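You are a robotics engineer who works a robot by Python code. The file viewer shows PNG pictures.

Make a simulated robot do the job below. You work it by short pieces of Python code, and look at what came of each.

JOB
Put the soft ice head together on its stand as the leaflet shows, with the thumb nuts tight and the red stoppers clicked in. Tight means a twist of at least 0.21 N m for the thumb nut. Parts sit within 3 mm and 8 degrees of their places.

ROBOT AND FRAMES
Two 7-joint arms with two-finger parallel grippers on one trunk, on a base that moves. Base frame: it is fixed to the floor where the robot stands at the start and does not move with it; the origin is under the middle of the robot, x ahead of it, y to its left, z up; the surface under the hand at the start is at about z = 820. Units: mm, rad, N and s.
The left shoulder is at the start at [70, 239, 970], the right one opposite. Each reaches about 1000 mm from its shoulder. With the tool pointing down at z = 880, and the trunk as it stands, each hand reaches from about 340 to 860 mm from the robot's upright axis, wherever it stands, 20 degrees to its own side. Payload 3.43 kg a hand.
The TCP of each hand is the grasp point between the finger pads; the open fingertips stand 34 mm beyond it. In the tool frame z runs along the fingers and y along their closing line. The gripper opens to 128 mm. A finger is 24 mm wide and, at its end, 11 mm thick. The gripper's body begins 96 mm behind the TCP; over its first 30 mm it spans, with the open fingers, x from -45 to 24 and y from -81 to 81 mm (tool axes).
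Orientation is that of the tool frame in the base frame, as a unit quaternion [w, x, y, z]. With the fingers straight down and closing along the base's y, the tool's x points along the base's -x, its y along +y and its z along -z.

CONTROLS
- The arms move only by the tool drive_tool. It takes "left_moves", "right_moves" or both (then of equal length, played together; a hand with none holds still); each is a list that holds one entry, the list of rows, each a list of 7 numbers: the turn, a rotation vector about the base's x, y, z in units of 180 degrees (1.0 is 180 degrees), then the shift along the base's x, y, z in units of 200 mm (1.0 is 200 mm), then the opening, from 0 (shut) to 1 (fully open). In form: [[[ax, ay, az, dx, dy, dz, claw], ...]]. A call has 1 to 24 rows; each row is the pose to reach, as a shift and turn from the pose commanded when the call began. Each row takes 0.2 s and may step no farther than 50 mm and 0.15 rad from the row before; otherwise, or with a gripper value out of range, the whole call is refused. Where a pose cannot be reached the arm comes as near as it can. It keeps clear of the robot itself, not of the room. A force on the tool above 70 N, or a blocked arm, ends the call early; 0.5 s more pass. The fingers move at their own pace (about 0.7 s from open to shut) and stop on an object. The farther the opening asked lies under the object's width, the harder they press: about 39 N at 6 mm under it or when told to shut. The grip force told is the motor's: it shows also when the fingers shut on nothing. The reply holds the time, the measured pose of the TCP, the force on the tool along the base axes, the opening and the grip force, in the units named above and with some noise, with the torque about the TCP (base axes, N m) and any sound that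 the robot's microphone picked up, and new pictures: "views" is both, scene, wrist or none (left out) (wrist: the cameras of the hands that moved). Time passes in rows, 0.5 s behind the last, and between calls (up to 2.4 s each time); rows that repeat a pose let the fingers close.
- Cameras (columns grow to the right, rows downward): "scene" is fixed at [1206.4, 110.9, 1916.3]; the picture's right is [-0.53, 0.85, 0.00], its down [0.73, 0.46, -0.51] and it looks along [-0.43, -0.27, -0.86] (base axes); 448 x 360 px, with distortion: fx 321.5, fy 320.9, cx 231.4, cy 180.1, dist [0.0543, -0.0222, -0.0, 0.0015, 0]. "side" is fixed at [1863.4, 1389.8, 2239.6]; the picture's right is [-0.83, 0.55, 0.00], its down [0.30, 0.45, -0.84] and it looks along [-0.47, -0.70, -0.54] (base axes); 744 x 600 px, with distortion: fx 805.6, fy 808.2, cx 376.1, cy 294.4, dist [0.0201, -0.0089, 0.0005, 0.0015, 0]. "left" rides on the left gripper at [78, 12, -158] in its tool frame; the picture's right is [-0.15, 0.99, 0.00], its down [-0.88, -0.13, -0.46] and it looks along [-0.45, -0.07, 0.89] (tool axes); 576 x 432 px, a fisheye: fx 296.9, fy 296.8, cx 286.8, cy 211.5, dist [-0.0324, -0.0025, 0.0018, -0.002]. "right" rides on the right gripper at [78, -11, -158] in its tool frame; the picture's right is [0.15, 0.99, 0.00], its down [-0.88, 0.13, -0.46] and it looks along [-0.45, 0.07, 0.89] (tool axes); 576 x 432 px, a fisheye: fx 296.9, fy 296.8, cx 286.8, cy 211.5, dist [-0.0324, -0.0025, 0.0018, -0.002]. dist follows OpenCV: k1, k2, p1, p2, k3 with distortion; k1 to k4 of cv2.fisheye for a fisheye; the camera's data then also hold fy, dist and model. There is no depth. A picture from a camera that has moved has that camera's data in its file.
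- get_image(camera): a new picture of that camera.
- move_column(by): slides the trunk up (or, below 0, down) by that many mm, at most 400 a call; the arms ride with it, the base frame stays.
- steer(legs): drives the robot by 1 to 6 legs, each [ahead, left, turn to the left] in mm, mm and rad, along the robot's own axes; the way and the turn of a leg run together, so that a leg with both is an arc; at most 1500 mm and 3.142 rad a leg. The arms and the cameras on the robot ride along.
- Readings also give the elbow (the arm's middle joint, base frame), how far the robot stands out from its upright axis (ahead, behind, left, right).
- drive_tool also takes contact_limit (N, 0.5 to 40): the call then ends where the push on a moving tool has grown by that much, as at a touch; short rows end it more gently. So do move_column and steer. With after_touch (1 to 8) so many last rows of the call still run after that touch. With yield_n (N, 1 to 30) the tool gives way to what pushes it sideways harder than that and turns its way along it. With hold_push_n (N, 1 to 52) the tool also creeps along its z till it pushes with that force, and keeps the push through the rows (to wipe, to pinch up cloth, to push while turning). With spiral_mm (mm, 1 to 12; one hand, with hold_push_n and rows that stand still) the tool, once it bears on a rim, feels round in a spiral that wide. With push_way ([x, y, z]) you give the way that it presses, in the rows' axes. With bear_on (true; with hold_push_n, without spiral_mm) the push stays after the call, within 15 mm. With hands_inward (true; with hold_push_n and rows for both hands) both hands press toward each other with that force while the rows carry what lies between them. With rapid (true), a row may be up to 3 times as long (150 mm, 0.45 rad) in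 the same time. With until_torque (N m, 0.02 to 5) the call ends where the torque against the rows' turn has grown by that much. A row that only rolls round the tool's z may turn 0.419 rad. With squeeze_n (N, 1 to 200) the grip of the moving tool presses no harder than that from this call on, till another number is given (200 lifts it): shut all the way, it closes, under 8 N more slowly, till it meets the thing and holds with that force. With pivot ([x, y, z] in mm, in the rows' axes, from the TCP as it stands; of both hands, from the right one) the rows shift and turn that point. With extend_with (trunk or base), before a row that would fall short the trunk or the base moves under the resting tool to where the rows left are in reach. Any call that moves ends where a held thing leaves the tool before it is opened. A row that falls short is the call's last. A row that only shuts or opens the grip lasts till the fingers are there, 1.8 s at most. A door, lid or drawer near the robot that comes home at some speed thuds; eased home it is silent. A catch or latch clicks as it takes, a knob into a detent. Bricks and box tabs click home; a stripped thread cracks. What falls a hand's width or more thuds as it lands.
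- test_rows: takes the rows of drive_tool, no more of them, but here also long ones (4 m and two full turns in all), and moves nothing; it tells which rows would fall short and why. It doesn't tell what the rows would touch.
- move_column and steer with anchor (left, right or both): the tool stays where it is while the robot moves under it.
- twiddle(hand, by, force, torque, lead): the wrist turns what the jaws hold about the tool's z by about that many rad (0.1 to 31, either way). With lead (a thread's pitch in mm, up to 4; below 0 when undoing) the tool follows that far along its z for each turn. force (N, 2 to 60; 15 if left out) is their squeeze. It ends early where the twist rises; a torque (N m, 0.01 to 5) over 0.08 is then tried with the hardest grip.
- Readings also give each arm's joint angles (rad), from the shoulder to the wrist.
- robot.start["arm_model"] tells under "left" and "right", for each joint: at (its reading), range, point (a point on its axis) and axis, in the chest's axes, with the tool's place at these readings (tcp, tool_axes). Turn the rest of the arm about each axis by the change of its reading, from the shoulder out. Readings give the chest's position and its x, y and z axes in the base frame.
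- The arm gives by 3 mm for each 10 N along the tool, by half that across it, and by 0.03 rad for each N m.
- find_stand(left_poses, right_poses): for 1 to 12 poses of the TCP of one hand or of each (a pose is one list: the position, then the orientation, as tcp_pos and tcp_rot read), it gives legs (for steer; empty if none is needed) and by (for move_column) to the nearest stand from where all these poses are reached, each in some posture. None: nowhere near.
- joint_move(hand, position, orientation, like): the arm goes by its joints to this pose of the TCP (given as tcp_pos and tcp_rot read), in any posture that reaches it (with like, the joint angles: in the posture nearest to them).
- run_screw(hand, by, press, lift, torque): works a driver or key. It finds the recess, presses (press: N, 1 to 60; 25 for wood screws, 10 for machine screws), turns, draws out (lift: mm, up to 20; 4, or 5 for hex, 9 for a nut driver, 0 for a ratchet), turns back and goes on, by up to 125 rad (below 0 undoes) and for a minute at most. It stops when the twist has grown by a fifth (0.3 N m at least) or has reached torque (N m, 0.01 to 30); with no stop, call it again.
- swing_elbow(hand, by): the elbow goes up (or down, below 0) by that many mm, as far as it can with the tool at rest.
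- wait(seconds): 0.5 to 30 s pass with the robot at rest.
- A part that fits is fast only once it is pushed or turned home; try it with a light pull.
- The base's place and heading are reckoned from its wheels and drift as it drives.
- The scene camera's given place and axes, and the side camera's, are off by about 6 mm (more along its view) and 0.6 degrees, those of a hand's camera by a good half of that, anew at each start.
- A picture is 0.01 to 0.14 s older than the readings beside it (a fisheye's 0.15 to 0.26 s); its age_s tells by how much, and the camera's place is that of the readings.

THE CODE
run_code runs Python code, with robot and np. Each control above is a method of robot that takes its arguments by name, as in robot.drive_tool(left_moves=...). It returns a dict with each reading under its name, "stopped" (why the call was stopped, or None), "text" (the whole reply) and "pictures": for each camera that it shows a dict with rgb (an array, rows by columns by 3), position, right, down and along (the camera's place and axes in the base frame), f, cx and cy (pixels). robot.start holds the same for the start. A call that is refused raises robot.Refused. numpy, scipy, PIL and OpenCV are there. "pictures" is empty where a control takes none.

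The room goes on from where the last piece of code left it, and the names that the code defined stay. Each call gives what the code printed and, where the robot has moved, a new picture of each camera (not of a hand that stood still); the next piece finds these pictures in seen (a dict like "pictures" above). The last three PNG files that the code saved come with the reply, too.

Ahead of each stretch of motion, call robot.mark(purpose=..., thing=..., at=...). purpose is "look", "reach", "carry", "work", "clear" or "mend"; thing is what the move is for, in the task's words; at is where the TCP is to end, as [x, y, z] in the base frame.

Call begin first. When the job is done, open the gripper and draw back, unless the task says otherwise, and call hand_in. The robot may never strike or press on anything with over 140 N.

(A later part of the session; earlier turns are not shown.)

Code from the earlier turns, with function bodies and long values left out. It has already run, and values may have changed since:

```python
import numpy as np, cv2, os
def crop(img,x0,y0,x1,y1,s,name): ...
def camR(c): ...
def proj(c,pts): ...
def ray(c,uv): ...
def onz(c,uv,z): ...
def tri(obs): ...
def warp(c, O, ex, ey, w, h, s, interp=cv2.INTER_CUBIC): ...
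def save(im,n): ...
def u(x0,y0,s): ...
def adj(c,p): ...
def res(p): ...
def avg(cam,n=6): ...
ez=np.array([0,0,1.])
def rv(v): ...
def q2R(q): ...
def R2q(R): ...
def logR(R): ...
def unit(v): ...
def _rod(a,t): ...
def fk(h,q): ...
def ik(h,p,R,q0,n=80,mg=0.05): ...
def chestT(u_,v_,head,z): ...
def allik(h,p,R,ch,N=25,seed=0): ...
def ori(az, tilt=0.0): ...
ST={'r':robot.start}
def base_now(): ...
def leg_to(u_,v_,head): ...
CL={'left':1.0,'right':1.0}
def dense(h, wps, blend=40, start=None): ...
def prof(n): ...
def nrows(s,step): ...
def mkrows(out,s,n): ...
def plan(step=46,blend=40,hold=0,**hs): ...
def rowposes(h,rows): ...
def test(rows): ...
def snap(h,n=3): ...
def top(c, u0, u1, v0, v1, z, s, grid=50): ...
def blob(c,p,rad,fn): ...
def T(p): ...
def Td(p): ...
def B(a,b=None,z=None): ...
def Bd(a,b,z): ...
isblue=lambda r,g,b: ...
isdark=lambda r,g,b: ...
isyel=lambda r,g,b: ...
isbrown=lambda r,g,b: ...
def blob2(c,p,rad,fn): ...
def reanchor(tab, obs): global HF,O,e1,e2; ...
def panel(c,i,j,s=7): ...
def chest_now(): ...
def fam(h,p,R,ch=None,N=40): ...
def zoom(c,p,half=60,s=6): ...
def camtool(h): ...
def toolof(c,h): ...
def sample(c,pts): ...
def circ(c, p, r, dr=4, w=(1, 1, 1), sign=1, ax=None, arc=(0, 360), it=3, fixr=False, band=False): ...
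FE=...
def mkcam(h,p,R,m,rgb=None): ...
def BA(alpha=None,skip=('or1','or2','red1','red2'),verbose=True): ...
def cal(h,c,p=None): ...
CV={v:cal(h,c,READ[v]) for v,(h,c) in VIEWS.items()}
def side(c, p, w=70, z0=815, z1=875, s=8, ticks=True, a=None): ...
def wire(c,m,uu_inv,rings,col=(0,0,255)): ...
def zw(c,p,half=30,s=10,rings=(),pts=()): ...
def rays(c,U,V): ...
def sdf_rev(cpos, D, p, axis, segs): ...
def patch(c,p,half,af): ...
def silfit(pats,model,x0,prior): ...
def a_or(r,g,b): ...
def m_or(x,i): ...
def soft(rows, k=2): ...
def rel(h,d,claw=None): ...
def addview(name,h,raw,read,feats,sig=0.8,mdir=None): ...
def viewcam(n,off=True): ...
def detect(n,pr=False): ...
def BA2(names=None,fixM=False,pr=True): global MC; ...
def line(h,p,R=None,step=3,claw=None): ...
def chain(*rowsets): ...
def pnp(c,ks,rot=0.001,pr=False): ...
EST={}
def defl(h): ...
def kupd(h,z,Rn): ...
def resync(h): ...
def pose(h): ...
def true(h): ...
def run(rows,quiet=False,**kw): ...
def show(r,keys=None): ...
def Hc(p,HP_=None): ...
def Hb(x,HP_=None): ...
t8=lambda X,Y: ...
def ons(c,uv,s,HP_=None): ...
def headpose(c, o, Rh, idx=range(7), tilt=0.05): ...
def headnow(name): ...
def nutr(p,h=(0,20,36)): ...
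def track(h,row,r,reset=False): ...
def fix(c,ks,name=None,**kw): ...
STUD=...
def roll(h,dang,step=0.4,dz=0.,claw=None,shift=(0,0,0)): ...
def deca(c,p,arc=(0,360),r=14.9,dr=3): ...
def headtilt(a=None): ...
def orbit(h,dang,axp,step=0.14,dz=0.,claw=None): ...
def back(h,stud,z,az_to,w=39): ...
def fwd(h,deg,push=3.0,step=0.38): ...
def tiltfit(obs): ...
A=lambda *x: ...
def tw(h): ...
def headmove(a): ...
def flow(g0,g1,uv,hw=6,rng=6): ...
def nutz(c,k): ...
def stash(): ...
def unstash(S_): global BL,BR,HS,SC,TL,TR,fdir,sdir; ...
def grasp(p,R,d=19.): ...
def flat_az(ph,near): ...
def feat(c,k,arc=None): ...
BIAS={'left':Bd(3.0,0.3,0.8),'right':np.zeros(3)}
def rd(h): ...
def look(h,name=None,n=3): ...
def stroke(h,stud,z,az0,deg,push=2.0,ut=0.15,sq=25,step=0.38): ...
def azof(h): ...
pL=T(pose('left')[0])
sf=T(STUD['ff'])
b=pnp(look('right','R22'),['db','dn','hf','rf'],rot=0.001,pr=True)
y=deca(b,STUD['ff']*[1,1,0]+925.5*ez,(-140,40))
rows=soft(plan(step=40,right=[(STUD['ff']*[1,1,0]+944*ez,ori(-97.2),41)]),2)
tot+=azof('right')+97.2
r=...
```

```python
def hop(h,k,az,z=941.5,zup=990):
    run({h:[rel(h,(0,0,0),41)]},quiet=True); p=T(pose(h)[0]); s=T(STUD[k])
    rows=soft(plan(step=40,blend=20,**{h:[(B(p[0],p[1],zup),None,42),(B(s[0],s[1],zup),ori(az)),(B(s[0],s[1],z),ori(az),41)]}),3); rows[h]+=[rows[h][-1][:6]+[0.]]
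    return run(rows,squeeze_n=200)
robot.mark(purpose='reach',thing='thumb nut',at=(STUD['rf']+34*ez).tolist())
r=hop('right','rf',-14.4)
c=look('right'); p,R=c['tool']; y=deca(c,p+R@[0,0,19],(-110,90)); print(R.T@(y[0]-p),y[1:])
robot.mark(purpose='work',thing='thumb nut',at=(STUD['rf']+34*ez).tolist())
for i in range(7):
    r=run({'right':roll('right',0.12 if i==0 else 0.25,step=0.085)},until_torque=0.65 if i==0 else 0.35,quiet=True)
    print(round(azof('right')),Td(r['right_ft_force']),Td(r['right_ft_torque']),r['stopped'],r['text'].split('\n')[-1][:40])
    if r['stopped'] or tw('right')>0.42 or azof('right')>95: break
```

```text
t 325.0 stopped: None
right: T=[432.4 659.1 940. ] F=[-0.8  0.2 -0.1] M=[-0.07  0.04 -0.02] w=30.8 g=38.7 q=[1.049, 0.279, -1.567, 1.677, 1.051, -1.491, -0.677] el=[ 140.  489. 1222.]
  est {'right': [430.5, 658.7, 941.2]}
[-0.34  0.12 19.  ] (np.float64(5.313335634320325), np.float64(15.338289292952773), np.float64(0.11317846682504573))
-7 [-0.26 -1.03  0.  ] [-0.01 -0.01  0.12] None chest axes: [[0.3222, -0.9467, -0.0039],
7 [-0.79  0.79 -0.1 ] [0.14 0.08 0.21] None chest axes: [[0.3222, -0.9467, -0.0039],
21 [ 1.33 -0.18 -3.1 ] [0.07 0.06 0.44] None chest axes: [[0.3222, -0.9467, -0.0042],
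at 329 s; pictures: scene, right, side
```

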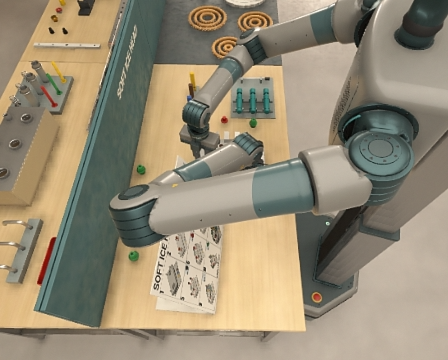

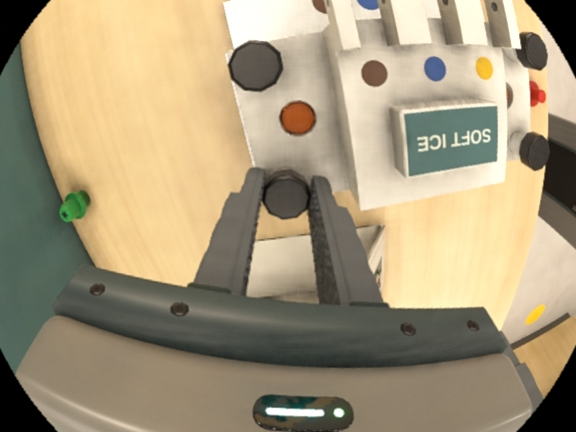

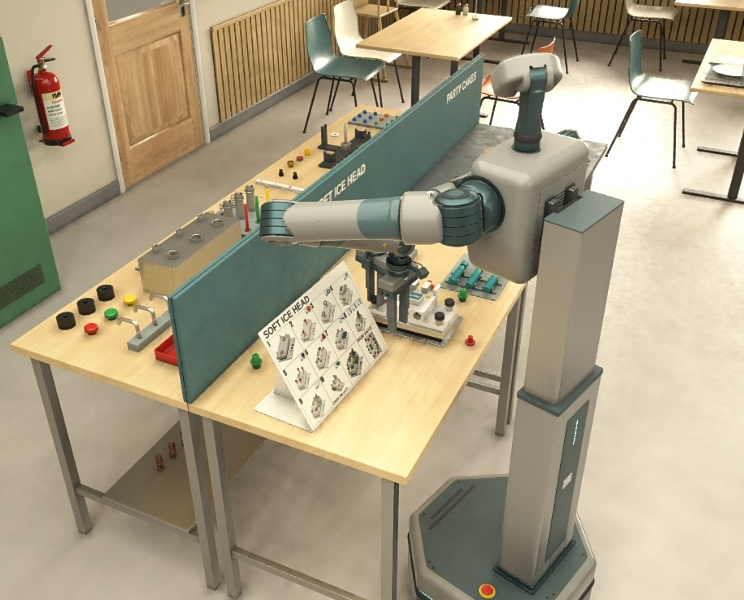

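```python
cs=avg('side'); csc=avg('scene')
crop(cs['rgb'],200,150,600,450,2.5,'a.png'); crop(csc['rgb'],0,0,448,360,2,'b.png')
c=look('left'); save(c['rgb'],'c.png')
r=ST['r']; print({k:r[k] for k in r if k not in('pictures','text')})
print(T(pose('right')[0]),azof('right'),T(pose('left')[0]),azof('left'))
```

```text
{'stopped': None, 'time_s': 328.5, 'left_tcp_pos': [800.3, -106.0, 1003.4], 'left_tcp_rot': [-0.002, 0.54, 0.842, 0.001], 'left_ft_force': [-0.2, 0.3, 0.6], 'left_ft_torque': [0.01, -0.01, 0.04], 'left_gripper_width': 44.6, 'left_grasp_force': 0.0, 'left_joint angles': [1.433, 0.48, -2.169, 2.431, -2.176, 1.258, -0.955], 'left_elbow': [1111.4, -133.9, 1360.3], 'right_tcp_pos': [739.3, -325.7, 939.9], 'right_tcp_rot': [-0.002, -0.12, 0.993, 0.0], 'right_ft_force': [1.0, 0.9, -3.1], 'right_ft_torque': [0.09, -0.01, 0.44], 'right_gripper_width': 30.8, 'right_grasp_force': 39.1, 'right_joint angles': [0.967, 0.276, -1.456, 1.677, 0.986, -1.573, -0.115], 'right_elbow': [401.9, -338.1, 1196.1], 'trunk travel left (down, up)': [-914.0, 26.0], 'robot x, y, heading': [572.5, 168.4, -1.246], 'stands out': [585.0, 299.0, 495.0, 390.0], 'chest position': [574.8, 160.3, 1432.9], 'chest axes': [[0.3222, -0.9467, -0.0042], [0.9467, 0.3222, -0.0004], [0.0017, -0.0038, 1.0]], 'arm_model': {'left': {'at': [2.13977, 0.25447, -1.42279, 1.20899, -1.11998, 2.00957, -2.04221], 'range': [[-1.15192, 2.96706], [-0.40143, 2.56563], [-2.56563, 2.56563], [0.03491, 2.51327], [-2.86234, 2.86234], [-2.00713, 2.00713], [-3.00197, 3.00197]], 'point': [[66.7, 164.5, 0.4], [66.7, 240.6, 0.3], [171.2, 273.0, 67.6], [419.4, 317.5, 233.3], [486.8, 249.5, 292.4], [580.4, 65.1, 390.5], [580.7, 65.0, 335.5]], 'axis': [[0.0, -1.0, 0.0012], [-0.5417, 0.001, 0.8406], [-0.8135, -0.2524, -0.524], [0.567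, -0.1437, -0.8111], [-0.4089, 0.8056, -0.4287], [0.8906, 0.4547, 0.0048], [-0.0062, 0.0015, 1.0]], 'slides': [False, False, False, False, False, False, False], 'tcp': [581.8, 64.7, 154.5], 'tool_axes': [[-1.0, -0.0006, -0.0062], [-0.0006, 1.0, -0.0015], [0.0062, -0.0015, -1.0]]}, 'right': {'at': [-0.17855, 2.37347, 0.66706, 1.5427, -0.74752, 1.87675, -2.6796], 'range': [[-1.15192, 2.96706], [-0.40143, 2.56563], [-2.56563, 2.56563], [0.03491, 2.51327], [-2.86234, 2.86234], [-2.00713, 2.00713], [-3.00197, 3.00197]], 'point': [[66.7, -162.1, 0.8], [66.7, -238.3, 0.9], [82.8, -327.5, 92.0], [148.0, -521.0, 314.0], [243.1, -498.2, 369.8], [438.0, -400.8, 439.7], [438.3, -400.9, 384.7]], 'axis': [[0.0, -1.0, 0.0012], [-0.9847, 0.0002, 0.1742], [0.1253, -0.694, 0.709], [-0.5142, 0.5658, 0.6446], [0.8517, 0.4256, 0.3058], [-0.446, 0.895, -0.0035], [0.0059, -0.001, -1.0]], 'slides': [False, False, False, False, False, False, False], 'tcp': [439.4, -401.1, 203.7], 'tool_axes': [[-1.0, -0.0003, -0.0059], [-0.0003, 1.0, -0.001], [0.0059, -0.001, -1.0]]}}, 'cut short': 'leg 1', "left joints allow a turn about the tool's z of": [2.269, -4.538], "right joints allow a turn about the tool's z of": [3.665, -3.142], 'left_mean force': [0.36, 0.03, -0.19], 'right_mean force': [0.81, 0.84, -0.31], 'stopped in row 5 (right hand)': "the force on the tool changed by as much as was asked; the commanded pose now lies on the row's line, as far along as the tool got", 'stopped in row 8 (left hand)': 'the torque grew by the amount asked; the commanded pose is now the measured one', 'stopped in row 15 (left hand)': "the force on the tool changed by as much as was asked; the commanded pose now lies on the row's line, as far along as the tool got", 'stopped in row 11 (right hand)': "the force on the tool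 changed by as much as was asked; the commanded pose now lies on the row's line, as far along as the tool got", 'fingers rolled': 3.142, 'strokes': 3, 'stopped in row 6 (right hand)': 'the torque grew by the amount asked; the commanded pose is now the measured one', 'stopped in row 10 (left hand)': "the force on the tool changed by as much as was asked; the commanded pose now lies on the row's line, as far along as the tool got", 'stopped in row 7 (right hand)': 'the torque grew by the amount asked; the commanded pose is now the measured one'}
[430.14 658.73 940.99] 20.897755219396995 [ 602.44  509.47 1000.82] 99.9285346562641
at 329 s; pictures: a.png, b.png, c.png
```

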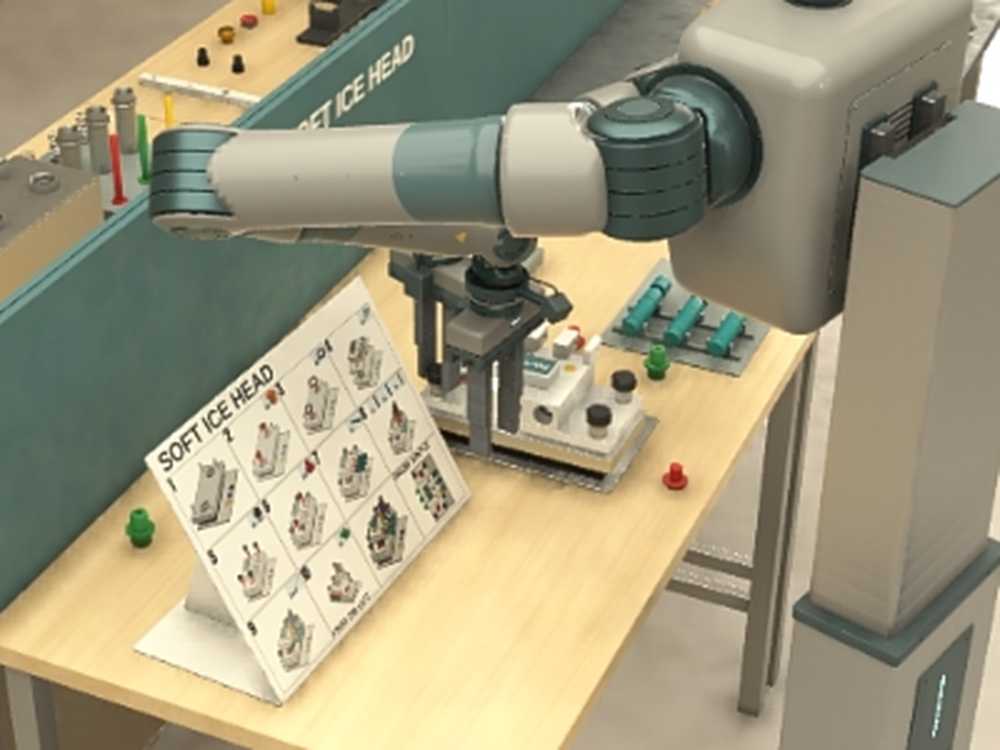

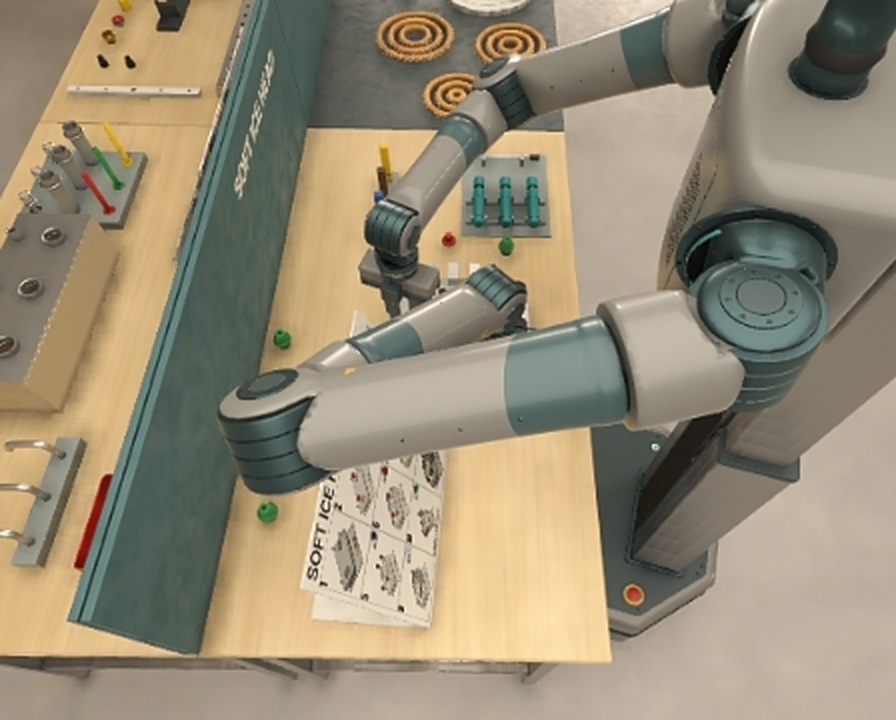

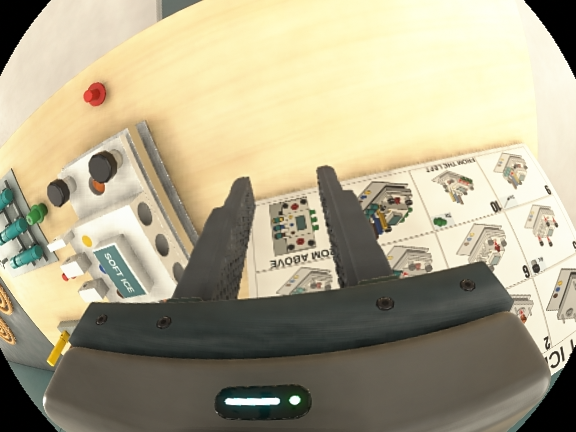

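```python
s=STUD['fn']
robot.mark(purpose='reach',thing='front-near thumb nut',at=list(map(float,np.r_[s[:2],941.5])))
r=hop('right','fn',27)
print('tz',tw('right'))
robot.mark(purpose='work',thing='front-near thumb nut',at=list(map(float,np.r_[s[:2],941.5])))
rows=roll('right',0.25,step=0.07); rows+=[rows[-1]]*2
r=run({'right':rows},until_torque=0.42)
print('tz',tw('right'),azof('right'))
```

```text
t 333.2 stopped: None
right: T=[348.4 447.  942.2] F=[ 3.1  1.  -0.2] M=[0.59 0.18 0.08] w=30.4 g=39.2 q=[0.77, 0.66, -1.529, 2.307, 0.791, -1.649, 0.234] el=[  26.  342. 1177.]
  est {'right': [346.9, 447.7, 941.8]}
tz 0.08
t 334.1 stopped: stopped in row 3 (right hand): the torque grew by the amount asked; the commanded pose is now the measured one
right: T=[348.3 447.  942.1] F=[ 2.1 -0.7  0.3] M=[ 0.02  0.01 -0.68] w=30.3 g=39.2 q=[0.761, 0.66, -1.517, 2.306, 0.794, -1.653, 0.264] el=[  26.  337. 1172.]
['stopped in row 3 (right hand): the torque grew by the amount asked; the commanded pose is now the measured one']
  est {'right': [346.0, 446.9, 942.6]}
tz -0.68 29.581211402691793
at 334 s; pictures: scene, right, side
```

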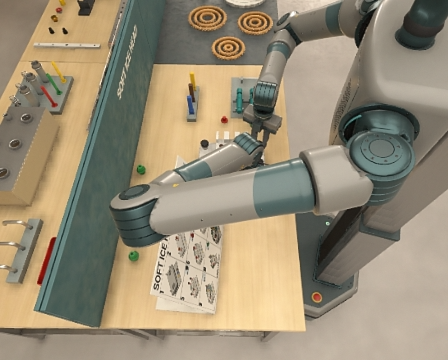

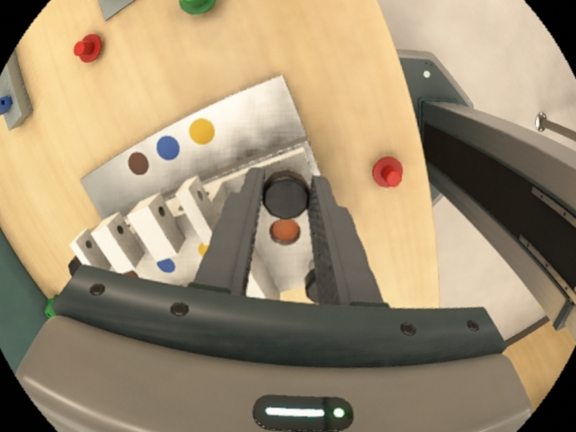

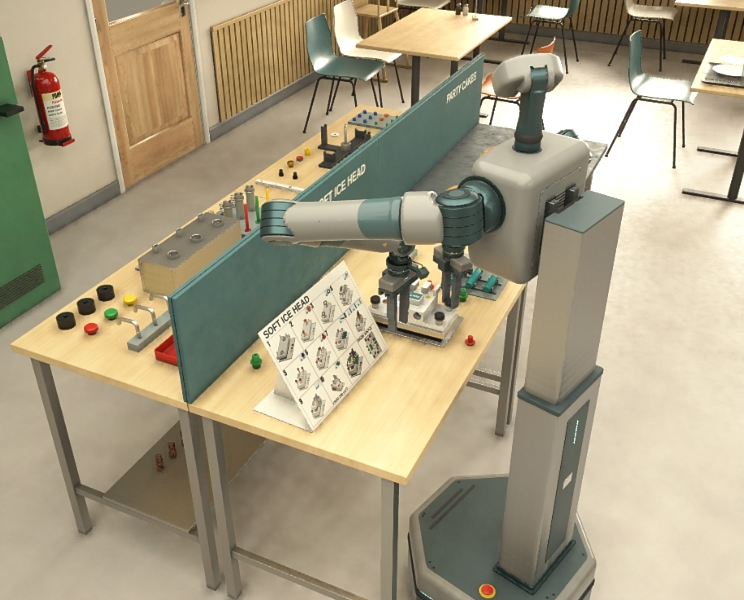

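```python
print(r['text'])
rr=robot.get_image(camera='right'); print(rr['text'][:1500])
```

```text
time_s: 334.1
left_tcp_pos: [798.3, -103.6, 1002.8]
left_tcp_rot: [-0.002, 0.54, 0.842, 0.001]
left_ft_force: [-0.4, 0.2, -0.1]
left_ft_torque: [0.01, 0.02, -0.04]
left_gripper_width: 44.6
left_grasp_force: 0.1
left_joint angles: [1.435, 0.482, -2.169, 2.428, -2.173, 1.257, -0.956]
left_elbow: [1111.8, -131.2, 1360.4]
right_tcp_pos: [550.1, -198.9, 942.1]
right_tcp_rot: [0.0, -0.043, 0.999, 0.0]
right_ft_force: [1.3, 1.8, 0.3]
right_ft_torque: [0.02, 0.0, -0.68]
right_gripper_width: 30.3
right_grasp_force: 39.2
right_joint angles: [0.761, 0.66, -1.517, 2.306, 0.794, -1.653, 0.264]
right_elbow: [221.7, -290.6, 1171.7]
right joints allow a turn about the tool's z of: [3.142, -3.84]
trunk travel left (down, up): [-913.0, 27.0]
robot x, y, heading: [572.5, 168.4, -1.246]
stands out: [545.0, 299.0, 495.0, 546.0]
chest position: [573.4, 161.3, 1432.0]
chest axes: [[0.3221, -0.9467, -0.0031], [0.9467, 0.3221, -0.0001], [0.0011, -0.0029, 1.0]]
stopped in row 3 (right hand): the torque grew by the amount asked; the commanded pose is now the measured one
taken
at 334 s; pictures: none, as the robot has not moved
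```

```python
cL=look('left','L25',n=10); cR=look('right','R23',n=10)
print([k for k in CV])
cLf=pnp(cL,['yellow','blue','brown','dy'] if False else ['dy','fn'],pr=True) if False else cL
for k in ['rn']:
    print(k,deca(cL,np.r_[STUD[k][:2],923.],arc=(-150,60)))
    print(k,deca(cL,np.r_[STUD[k][:2],923.]))
cRf=pnp(cR,['yellow','blue','brown'],pr=True)
save(np.hstack([top(cL,400,460,420,480,923,8,grid=10),zw(cRf,B(395.5,358.5,835),30,8),zw(cRf,B(151,590,835),30,8)]),'a.png')
```

```text
['LB', 'RB', 'LL', 'RC', 'L1', 'R1', 'L2', 'R2', 'L2b', 'R2b', 'L2c', 'R2c', 'L3', 'R3', 'L4', 'R4', 'L5', 'R5', 'R6', 'R7', 'L6', 'R8', 'L7', 'L8', 'L9', 'L10', 'L11', 'L12', 'R9', 'L13', 'R10', 'R11', 'R12', 'R13', 'R14', 'R15', 'R16', 'R17', 'L14', 'R18', 'R19', 'R20', 'L20', 'R21', 'L21', 'L22', 'L23', 'R22', 'L24', 'L25', 'R23']
rn (array([ 621.02, -150.6 ,  923.  ]), np.float64(26.7476571278292), np.float64(15.100108174886866), np.float64(0.2768487229459975))
rn (array([ 620.88, -150.83,  923.  ]), np.float64(30.98140550041813), np.float64(15.21076917034047), np.float64(0.17805683857254184))
   yellow [294.39 513.3  825.75] 12.7 0.05
   blue [294.38 553.4  825.63] 12.7 0.06
   brown [294.41 593.6  825.45] 12.7 0.07
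pnp shift [-0.61  0.51 -1.31] rot [ 0.   -0.   -0.01] res 0.11 tool [345.34 447.81 941.31]
at 334 s; pictures: a.png
```

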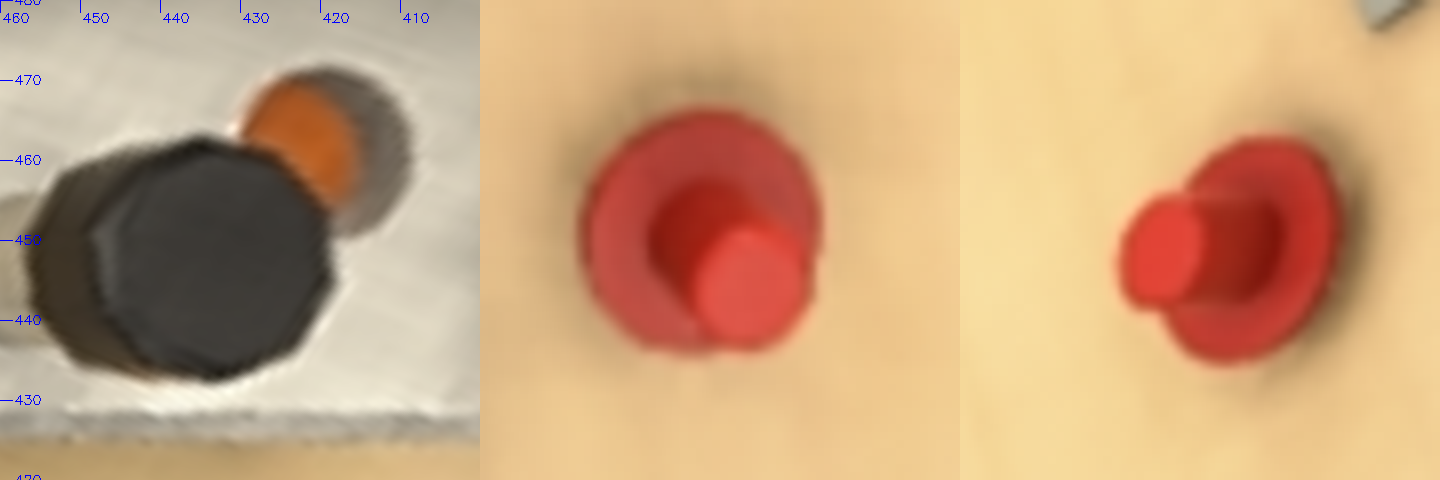

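```python
CV['R23']=cRf
ims=[]
for k in ['R21','R22','R23','L23','L24','L25']:
    print(k,T(CV[k]['tool'][0]).round(1),T(np.array(CV[k]['position'])).round())
    ims.append(top(CV[k],316,376,628,688,923,5,grid=10))
save(np.vstack([np.hstack(ims[:3]),np.hstack(ims[3:])]),'a.png')
ims=[zw(CV[k],B(151,590,835),24,7) for k in ['R21','R22','R23']]
ims2=[zw(CV[k],B(395.5,358.5,835),24,7) for k in ['L24','L25','R23']]
save(np.vstack([np.hstack(ims),np.hstack(ims2)]),'b.png')
```

```text
R21 [ 133.6  658.5 1194.2] [  59.  634. 1347.]
R22 [ 347.9  657.3 1000.9] [ 311.  726. 1153.]
R23 [345.3 447.8 941.3] [ 273.  419. 1094.]
L23 [943.8 907.2 902.2] [ 958.  809. 1046.]
L24 [ 603.   509.2 1001.1] [ 629.  436. 1157.]
L25 [ 603.4  509.4 1001.6] [ 629.  436. 1158.]
at 334 s; pictures: a.png, b.png
```

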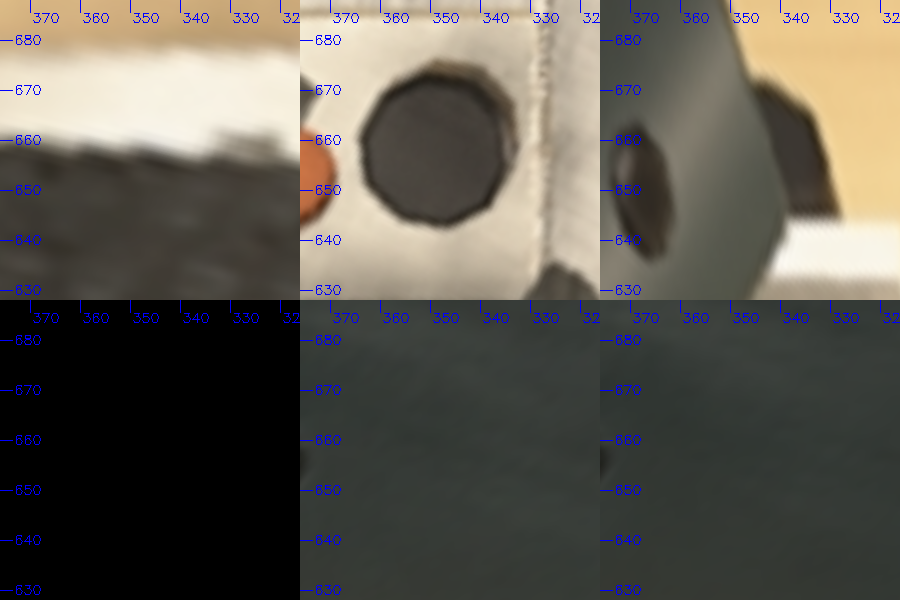

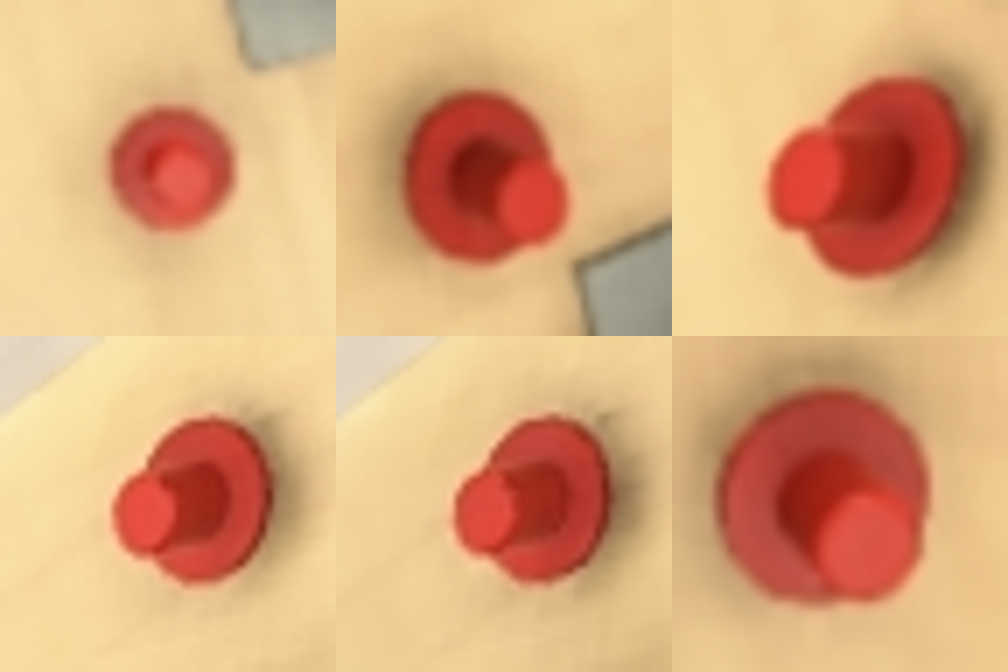

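```python
print(deca(CV['R22'],np.r_[STUD['ff'][:2],923.]))
print(FE)
try:
    c22=pnp(CV['R22'],['yellow','blue','brown'],pr=True)
except Exception as e: print(e)
save(np.hstack([CV['R22']['rgb'],CV['R21']['rgb']]),'a.png')
c=CV['R23']; x,y=np.round(proj(c,B(395.5,358.5,835))).astype(int); print(c['rgb'][y-20:y+20:4,x])
c=CV['L25']; x,y=np.round(proj(c,B(395.5,358.5,835))).astype(int); print(c['rgb'][y-20:y+20:4,x])
```

```text
(array([ 669.79, -373.26,  923.  ]), np.float64(28.488838558426536), np.float64(15.757155018322903), np.float64(0.29226031920961937))
{'blue': ((291.3, 550.3, 824), 12, {'w': (1, 0, 0)}), 'brown': ((291.3, 590.5, 824), 12, {}), 'yellow': ((291.3, 510, 824), 12, {'w': (0, 0, 1)}), 'ring1': ((331.5, 773.5, 823), 26, {'band': True, 'dr': 7}), 'ring2': ((535, 481, 823), 26, {'band': True, 'dr': 7}), 'holeF': ((386.5, 640, 873), 11.5, {}), 'holeN': ((386.5, 460, 873), 11.5, {}), 'or1': ((594.5, 366, 838), 15, {'w': (0, 1, 1)}), 'or2': ((444.6, 734.4, 838), 15, {'w': (0, 1, 1)}), 'red1': ((148, 586.4, 828), 15, {'w': (0, 1, 0)}), 'red2': ((395.3, 355.2, 828), 15, {'w': (0, 1, 0)}), 'hh1': ((717, 455, 833), 12.3, {'dr': 5}), 'hs1': ((703.5, 412, 833), 4.5, {'dr': 3}), 'nut2': ((432, 818, 855), 15, {'dr': 3}), 'nut1': ((221, 377, 855), 15, {'dr': 3}), 'dy': (None, 7.7, {'dr': 2.5, 'w': (0, 0, 1)}), 'db': (None, 7.7, {'dr': 2.5, 'w': (1, 0, 0)}), 'dn': (None, 7.7, {'dr': 2.5}), 'hn': (None, 12.6, {'dr': 3, 'w': (0, 0, 1)}), 'hf': (None, 12.6, {'dr': 3, 'w': (0, 0, 1)})}
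   yellow [296.22 514.44 825.75] 12.4 0.11
   blue [296.15 554.24 825.63] 12.5 0.1
   brown [295.94 594.03 825.45] 12.5 0.07
pnp shift [-2.39 -0.52  0.84] rot [ 0. -0.  0.] res 0.05 tool [ 345.54  656.75 1001.74]
[[180 145 102]
 [169  66  49]
 [173  66  56]
 [164  48  35]
 [172  40  25]
 [224  79  65]
 [223  87  73]
 [221  85  72]
 [207 108  79]
 [226 188 138]]
[[242 208 151]
 [234 200 143]
 [236 172 132]
 [192  69  57]
 [162  44  27]
 [191  54  41]
 [171  48  32]
 [206  72  57]
 [219 178 130]
 [232 198 145]]
at 334 s; pictures: a.png
```

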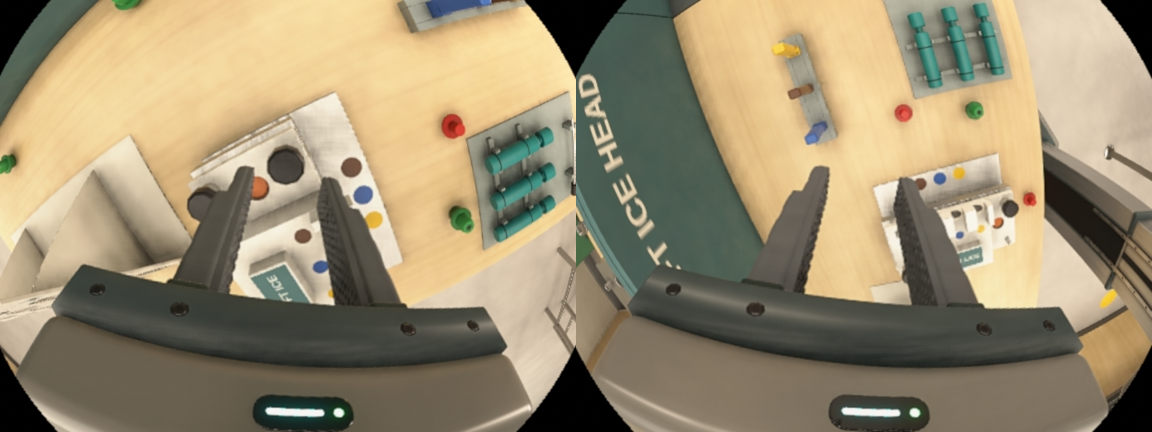

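```python
CV['R22']=c22
try:
    cL2=pnp(cL,['dy','fn'],pr=True)
except Exception as e: print(e); cL2=cL
def redA(R,G,Bc):
    q=G/(R+1e-6); return np.clip((0.78-q)/(0.78-0.36),0,1)
pats=[patch(cRf,B(395.5,358.5,835),22,redA),patch(cL2,B(395.5,358.5,835),18,redA),patch(cRf,B(151,590,835),20,redA),patch(c22,B(151,590,835),18,redA)]
def model(x,i):
    p=B(x[0],x[1],820) if i<2 else B(x[2],x[3],820)
    p=p+(Bd(x[9],x[10],0) if i==1 else 0)
    return p,ez,[(0,x[4],12,12),(x[4],x[5],x[6],x[6]),(x[5],x[7],x[8],x[8])]
x,cost=silfit(pats,model,[395.5,358.5,151,590,4,7,16,25,7,0,0],[5,5,5,5,3,3,2,5,2,1,1]); print(x.round(2),cost)
RED2=B(x[0],x[1],820); RED1=B(x[2],x[3],820); RS=x
ims=[]
for i,(c,D,A,mm) in enumerate(pats):
    p,ax,segs=model(x,i); ims.append(zw(c,p+14*ez,22,8,rings=[(p+ez*x[4],x[6]),(p+ez*x[5],x[6]),(p+ez*x[5],x[8]),(p+ez*x[7],x[8])]))
save(np.hstack(ims),'a.png')
```

```text
dy [364.23 512.02 925.7 ] 7.6 0.06
   fn [348.31 448.63 921.4 ] 14.9 0.49
pnp shift [ 4.52 -0.82  5.05] rot [ 0. -0. -0.] res 0.12 tool [ 607.92  508.56 1006.63]
[395.08 360.09 152.36 589.05   9.38   6.41  15.5   26.84   7.92   4.14  -3.27] 207.14214603800323
at 334 s; pictures: a.png
```

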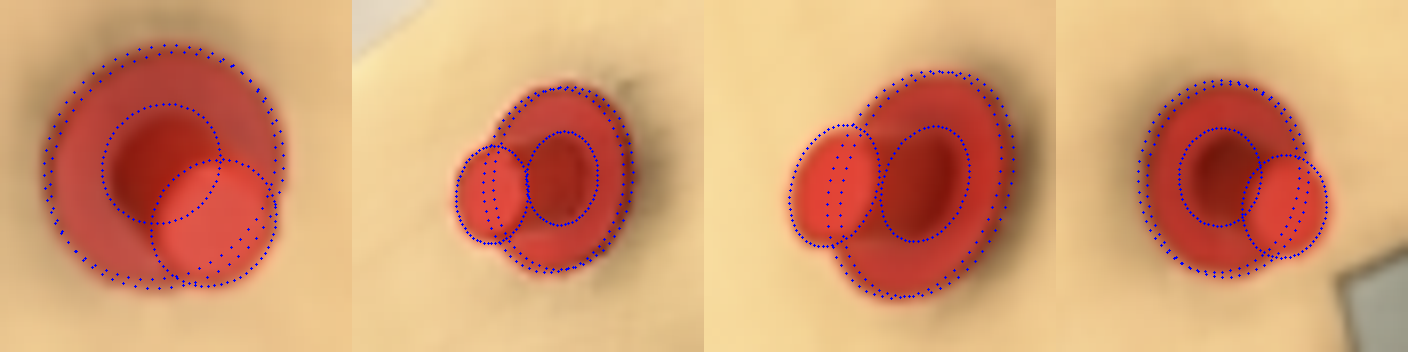

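```python
def merge(dl=0,dr=0,**rs):
    d={'left':dl,'right':dr}; out={h:[[0.]*6+[CL[h]]]*d[h]+list(v) for h,v in rs.items()}
    n=max(len(v) for v in out.values())
    return {h:v+[v[-1]]*(n-len(v)) for h,v in out.items()}
def gap(rows):
    P={h:[pose(h)[0]+np.array(x[3:6])*200 for x in rows[h]] for h in rows}
    return [int(np.linalg.norm(a-b)) for a,b in zip(P['left'],P['right'])]
print(CL, T(pose('right')[0]),T(pose('left')[0]))
CLs=dict(CL); CL['right']=41/128
p=T(pose('right')[0]); s=T(STUD['ff']); s2=T(STUD['rn'])
rr_=soft(plan(step=42,blend=20,right=[(B(p[0],p[1],992),None,42),(B(s[0],s[1],992),ori(25)),(B(s[0],s[1],941.5),ori(25),41)]),3)['right']
rr_=[[0.]*6+[41/128]]+rr_
rl_=soft(plan(step=42,blend=25,left=[(B(s2[0],s2[1],992),ori(82),42),(B(s2[0],s2[1],941.5),ori(82),41)]),3)['left']
CL.update(CLs)
rows=merge(dl=len(rr_)-len(rl_),left=rl_,right=rr_)
print(gap(rows)); test(rows)
```

```text
{'left': 0.34375, 'right': 0.0} [345.64 447.34 942.53] [ 602.44  509.47 1000.82]
[270, 266, 260, 236, 205, 192, 200, 224, 226, 226, 226, 226]
12 rows; every row is in reach
at 334 s; pictures: scene, side
```

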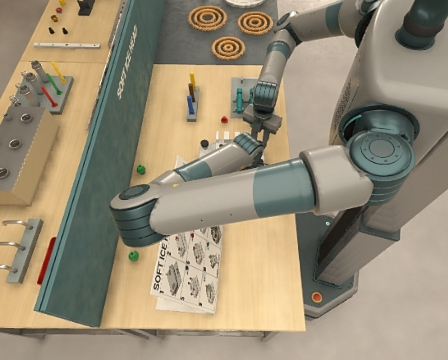

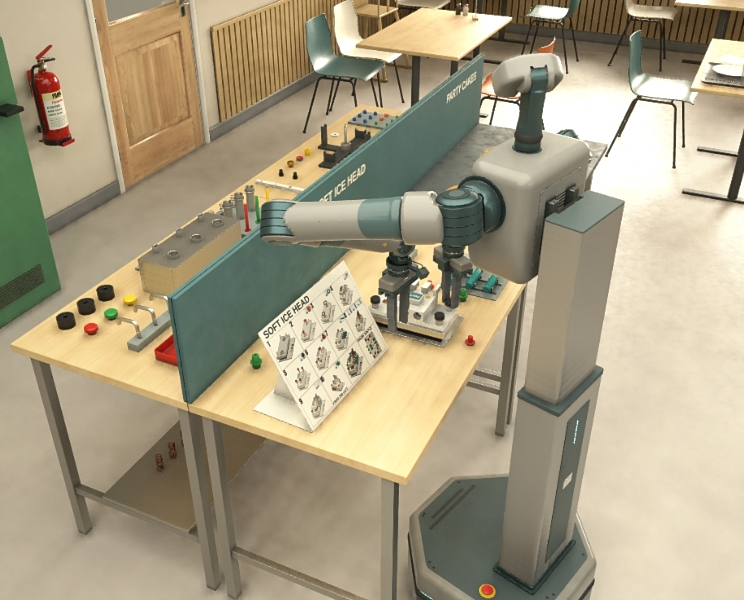

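```python
robot.mark(purpose='reach',thing='front-far and rear-near thumb nuts',at=list(map(float,np.r_[STUD['ff'][:2],941.5])))
for h in rows: rows[h]=rows[h]+[rows[h][-1][:6]+[0.]]
r=run(rows,squeeze_n=200)
t0={h:tw(h) for h in ('left','right')}; print(t0)
robot.mark(purpose='work',thing='front-far and rear-near thumb nuts',at=list(map(float,np.r_[STUD['ff'][:2],941.5])))
r=run({h:roll(h,0.035,step=0.035)*2 for h in ('left','right')})
print({h:tw(h) for h in ('left','right')})
```

```text
t 337.6 stopped: None
left: T=[433.6 447.8 942.6] F=[4.  0.4 0.7] M=[ 0.09 -0.07  0.03] w=30.5 g=39.3 q=[1.215, 0.045, -2.025, 2.058, -2.115, 1.358, -0.569] el=[ 665.  671. 1271.]
right: T=[348.6 657.  939.7] F=[-0.4 -2.8  0.7] M=[ 0.07  0.   -0.09] w=29.7 g=38.8 q=[0.963, 0.435, -1.41, 1.717, 1.012, -1.539, -0.185] el=[  92.  442. 1206.]
  est {'left': [431.1, 447.8, 941.7], 'right': [346.5, 657.7, 941.2]}
{'left': 0.03, 'right': -0.09}
t 338.2 stopped: None
left: T=[433.6 447.8 942.6] F=[ 1.2  0.7 -0.7] M=[-0.16  0.24  0.32] w=30.5 g=38.8 q=[1.22, 0.044, -2.03, 2.058, -2.114, 1.353, -0.59] el=[ 669.  674. 1273.]
right: T=[348.6 657.  939.7] F=[ 1.6 -3.9  1.5] M=[-0.    0.14  0.46] w=29.7 g=38.7 q=[0.96, 0.435, -1.407, 1.717, 1.011, -1.541, -0.169] el=[  90.  439. 1205.]
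  est {'left': [430.6, 447.7, 941.6], 'right': [346.6, 657.3, 941.1]}
{'left': 0.32, 'right': 0.46}
at 338 s; pictures: scene, right, left, side
```

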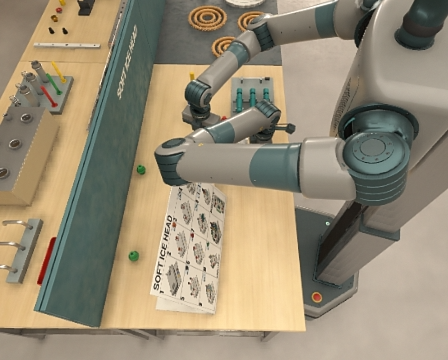

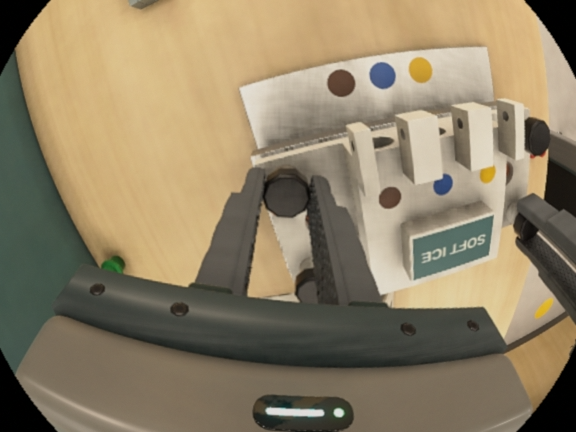

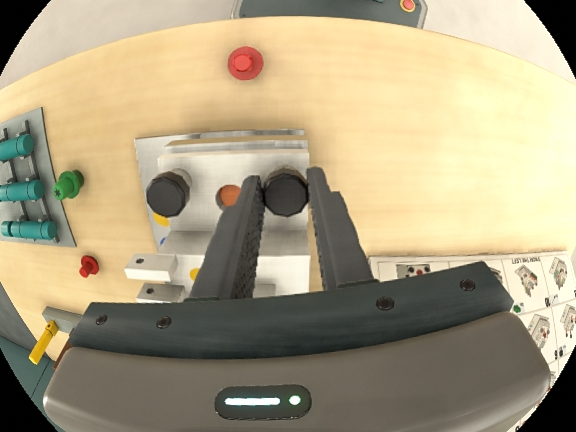

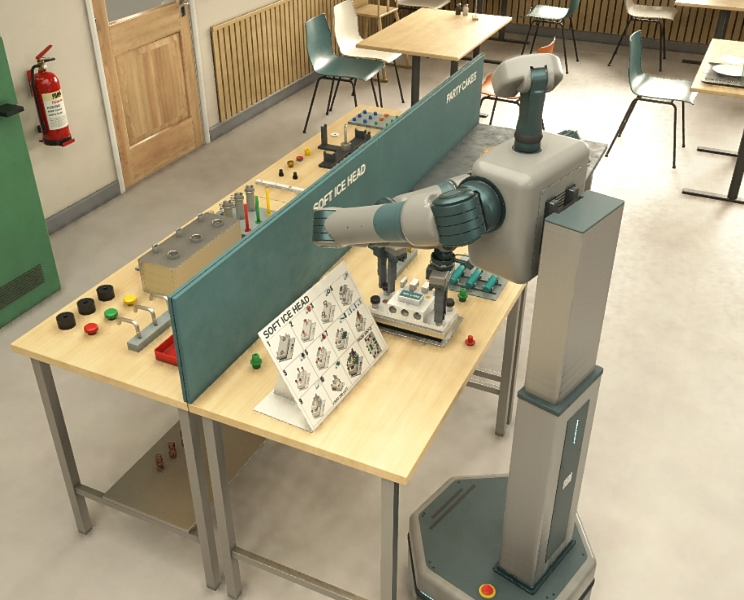

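```python
robot.mark(purpose='work',thing='rear-near thumb nut',at=list(map(float,np.r_[STUD['rn'][:2],941.5])))
r=run({'left':roll('left',0.06,step=0.06)*2})
print({h:tw(h) for h in ('left','right')})
cL=look('left','L26',n=8); cR=look('right','R24',n=8)
cR=fix(cR,['yellow','blue','brown','dy','db','dn'],'R24',pr=True)
save(np.hstack([cL['rgb'],cR['rgb']]),'a.png')
```

```text
t 338.8 stopped: None
left: T=[433.6 447.8 942.6] F=[-0.4  0.8  0.3] M=[-0.02  0.25  0.36] w=30.5 g=38.6 q=[1.229, 0.04, -2.039, 2.059, -2.11, 1.342, -0.642] el=[ 665.  676. 1272.]
  est {'left': [430.6, 447.7, 941.7]}
{'left': 0.36, 'right': 0.22}
   yellow [293.77 512.83 825.75] 12.6 0.05
   blue [293.5  552.62 825.63] 12.7 0.06
   brown [293.29 592.47 825.45] 12.7 0.06
   dy [363.11 512.6  925.7 ] 7.6 0.09
   db [362.78 552.53 925.7 ] 7.8 0.05
   dn [362.59 592.5  925.7 ] 7.8 0.04
pnp shift [0.09 0.53 0.11] rot [-0.02  0.03  0.04] res 0.21 tool [346.36 658.2  940.65]
at 339 s; pictures: scene, left, side, a.png
```

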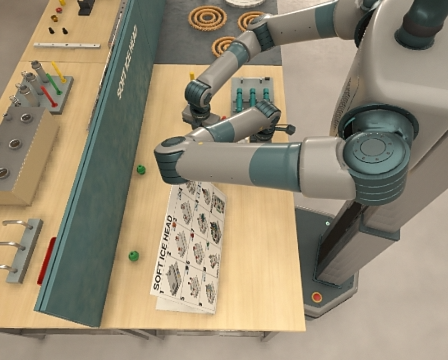

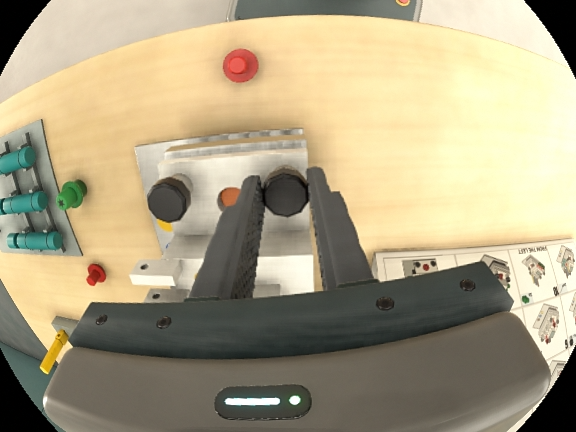

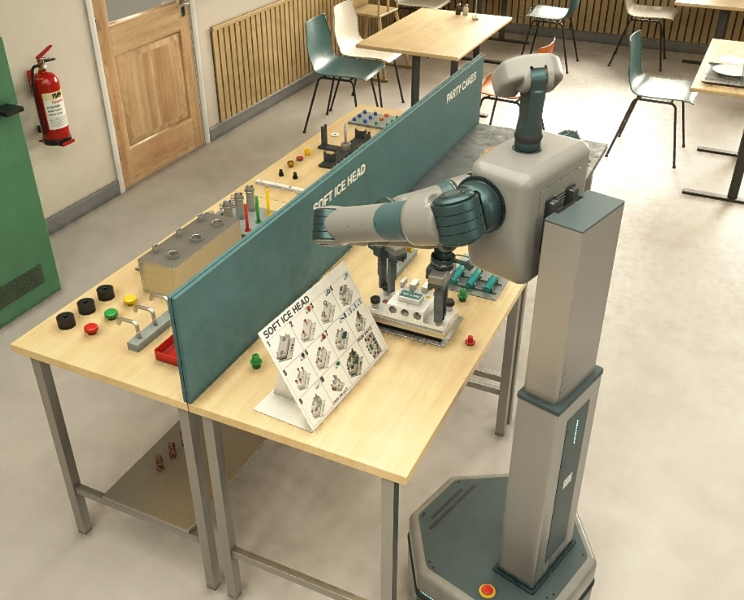

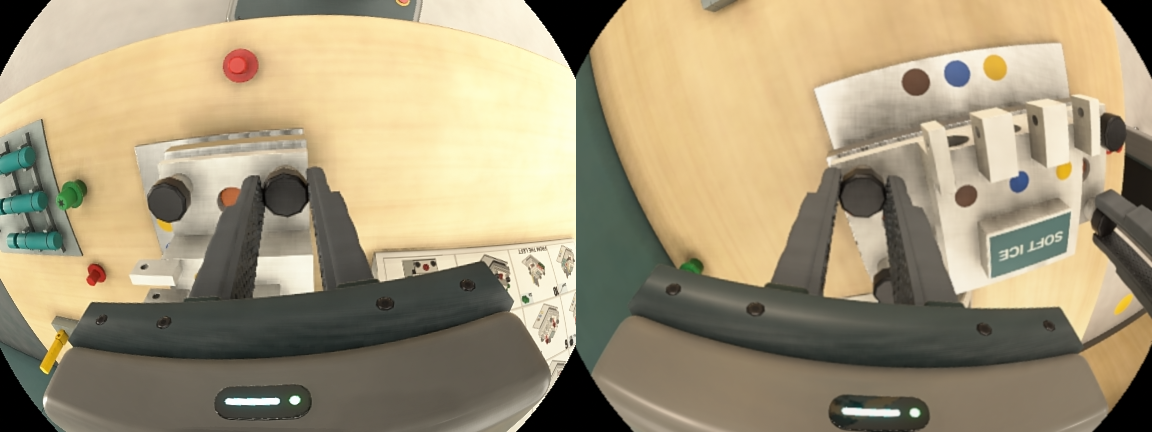

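```python
def toolplane(c,x=12.,y0=-60,y1=60,z0=-100,z1=50,s=5):
    p,R=c['tool']; m=warp(c,p+R@np.array([x,y0,z0]),R[:,1],R[:,2],y1-y0,z1-z0,s).copy()
    for y in range(int(np.ceil(y0/10))*10,int(y1),10):
        X=int(round((y-y0)*s)); cv2.line(m,(X,m.shape[0]-10),(X,m.shape[0]),(255,0,0)); cv2.putText(m,str(y),(X-10,m.shape[0]-14),0,0.4,(255,0,0),1)
    for z in range(int(np.ceil(z0/10))*10,int(z1),10):
        Y=int(round((z-z0)*s)); cv2.line(m,(0,Y),(10,Y),(255,0,0)); cv2.putText(m,str(z),(12,Y+4),0,0.4,(255,0,0),1)
    return m
save(np.hstack([toolplane(cL,s=6,z0=-80),toolplane(cR,s=6,z0=-80)]),'a.png')
pats=[patch(cL,B(395.5,358.5,835),24,redA)]
def model(x,i): return B(x[0],x[1],820),ez,[(0,RS[5],12,12),(RS[5],RS[4],RS[6],RS[6]),(RS[4],RS[7],RS[8],RS[8])]
print(silfit(pats,model,[395,360],[5,5]))
print(circ(cL,B(395,360,829.4),15,w=(0,1,0)),T(circ(cL,B(395,360,829.4),15,w=(0,1,0))[0]))
print(T(circ(cL,B(388.3,465.3,889.3),12.6,dr=3,w=(0,0,1),arc=(110,300))[0]), T(cL['tool'][0]))
```

```text
(array([398.76, 358.57]), np.float64(267.32076655775086))
(array([541.7 , -97.32, 829.4 ]), np.float64(15.95210718110295), np.float64(0.09572177445571839)) [398.9  358.57 829.4 ]
[388.08 463.8  889.3 ] [430.82 447.75 941.74]
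at 339 s; pictures: a.png
```

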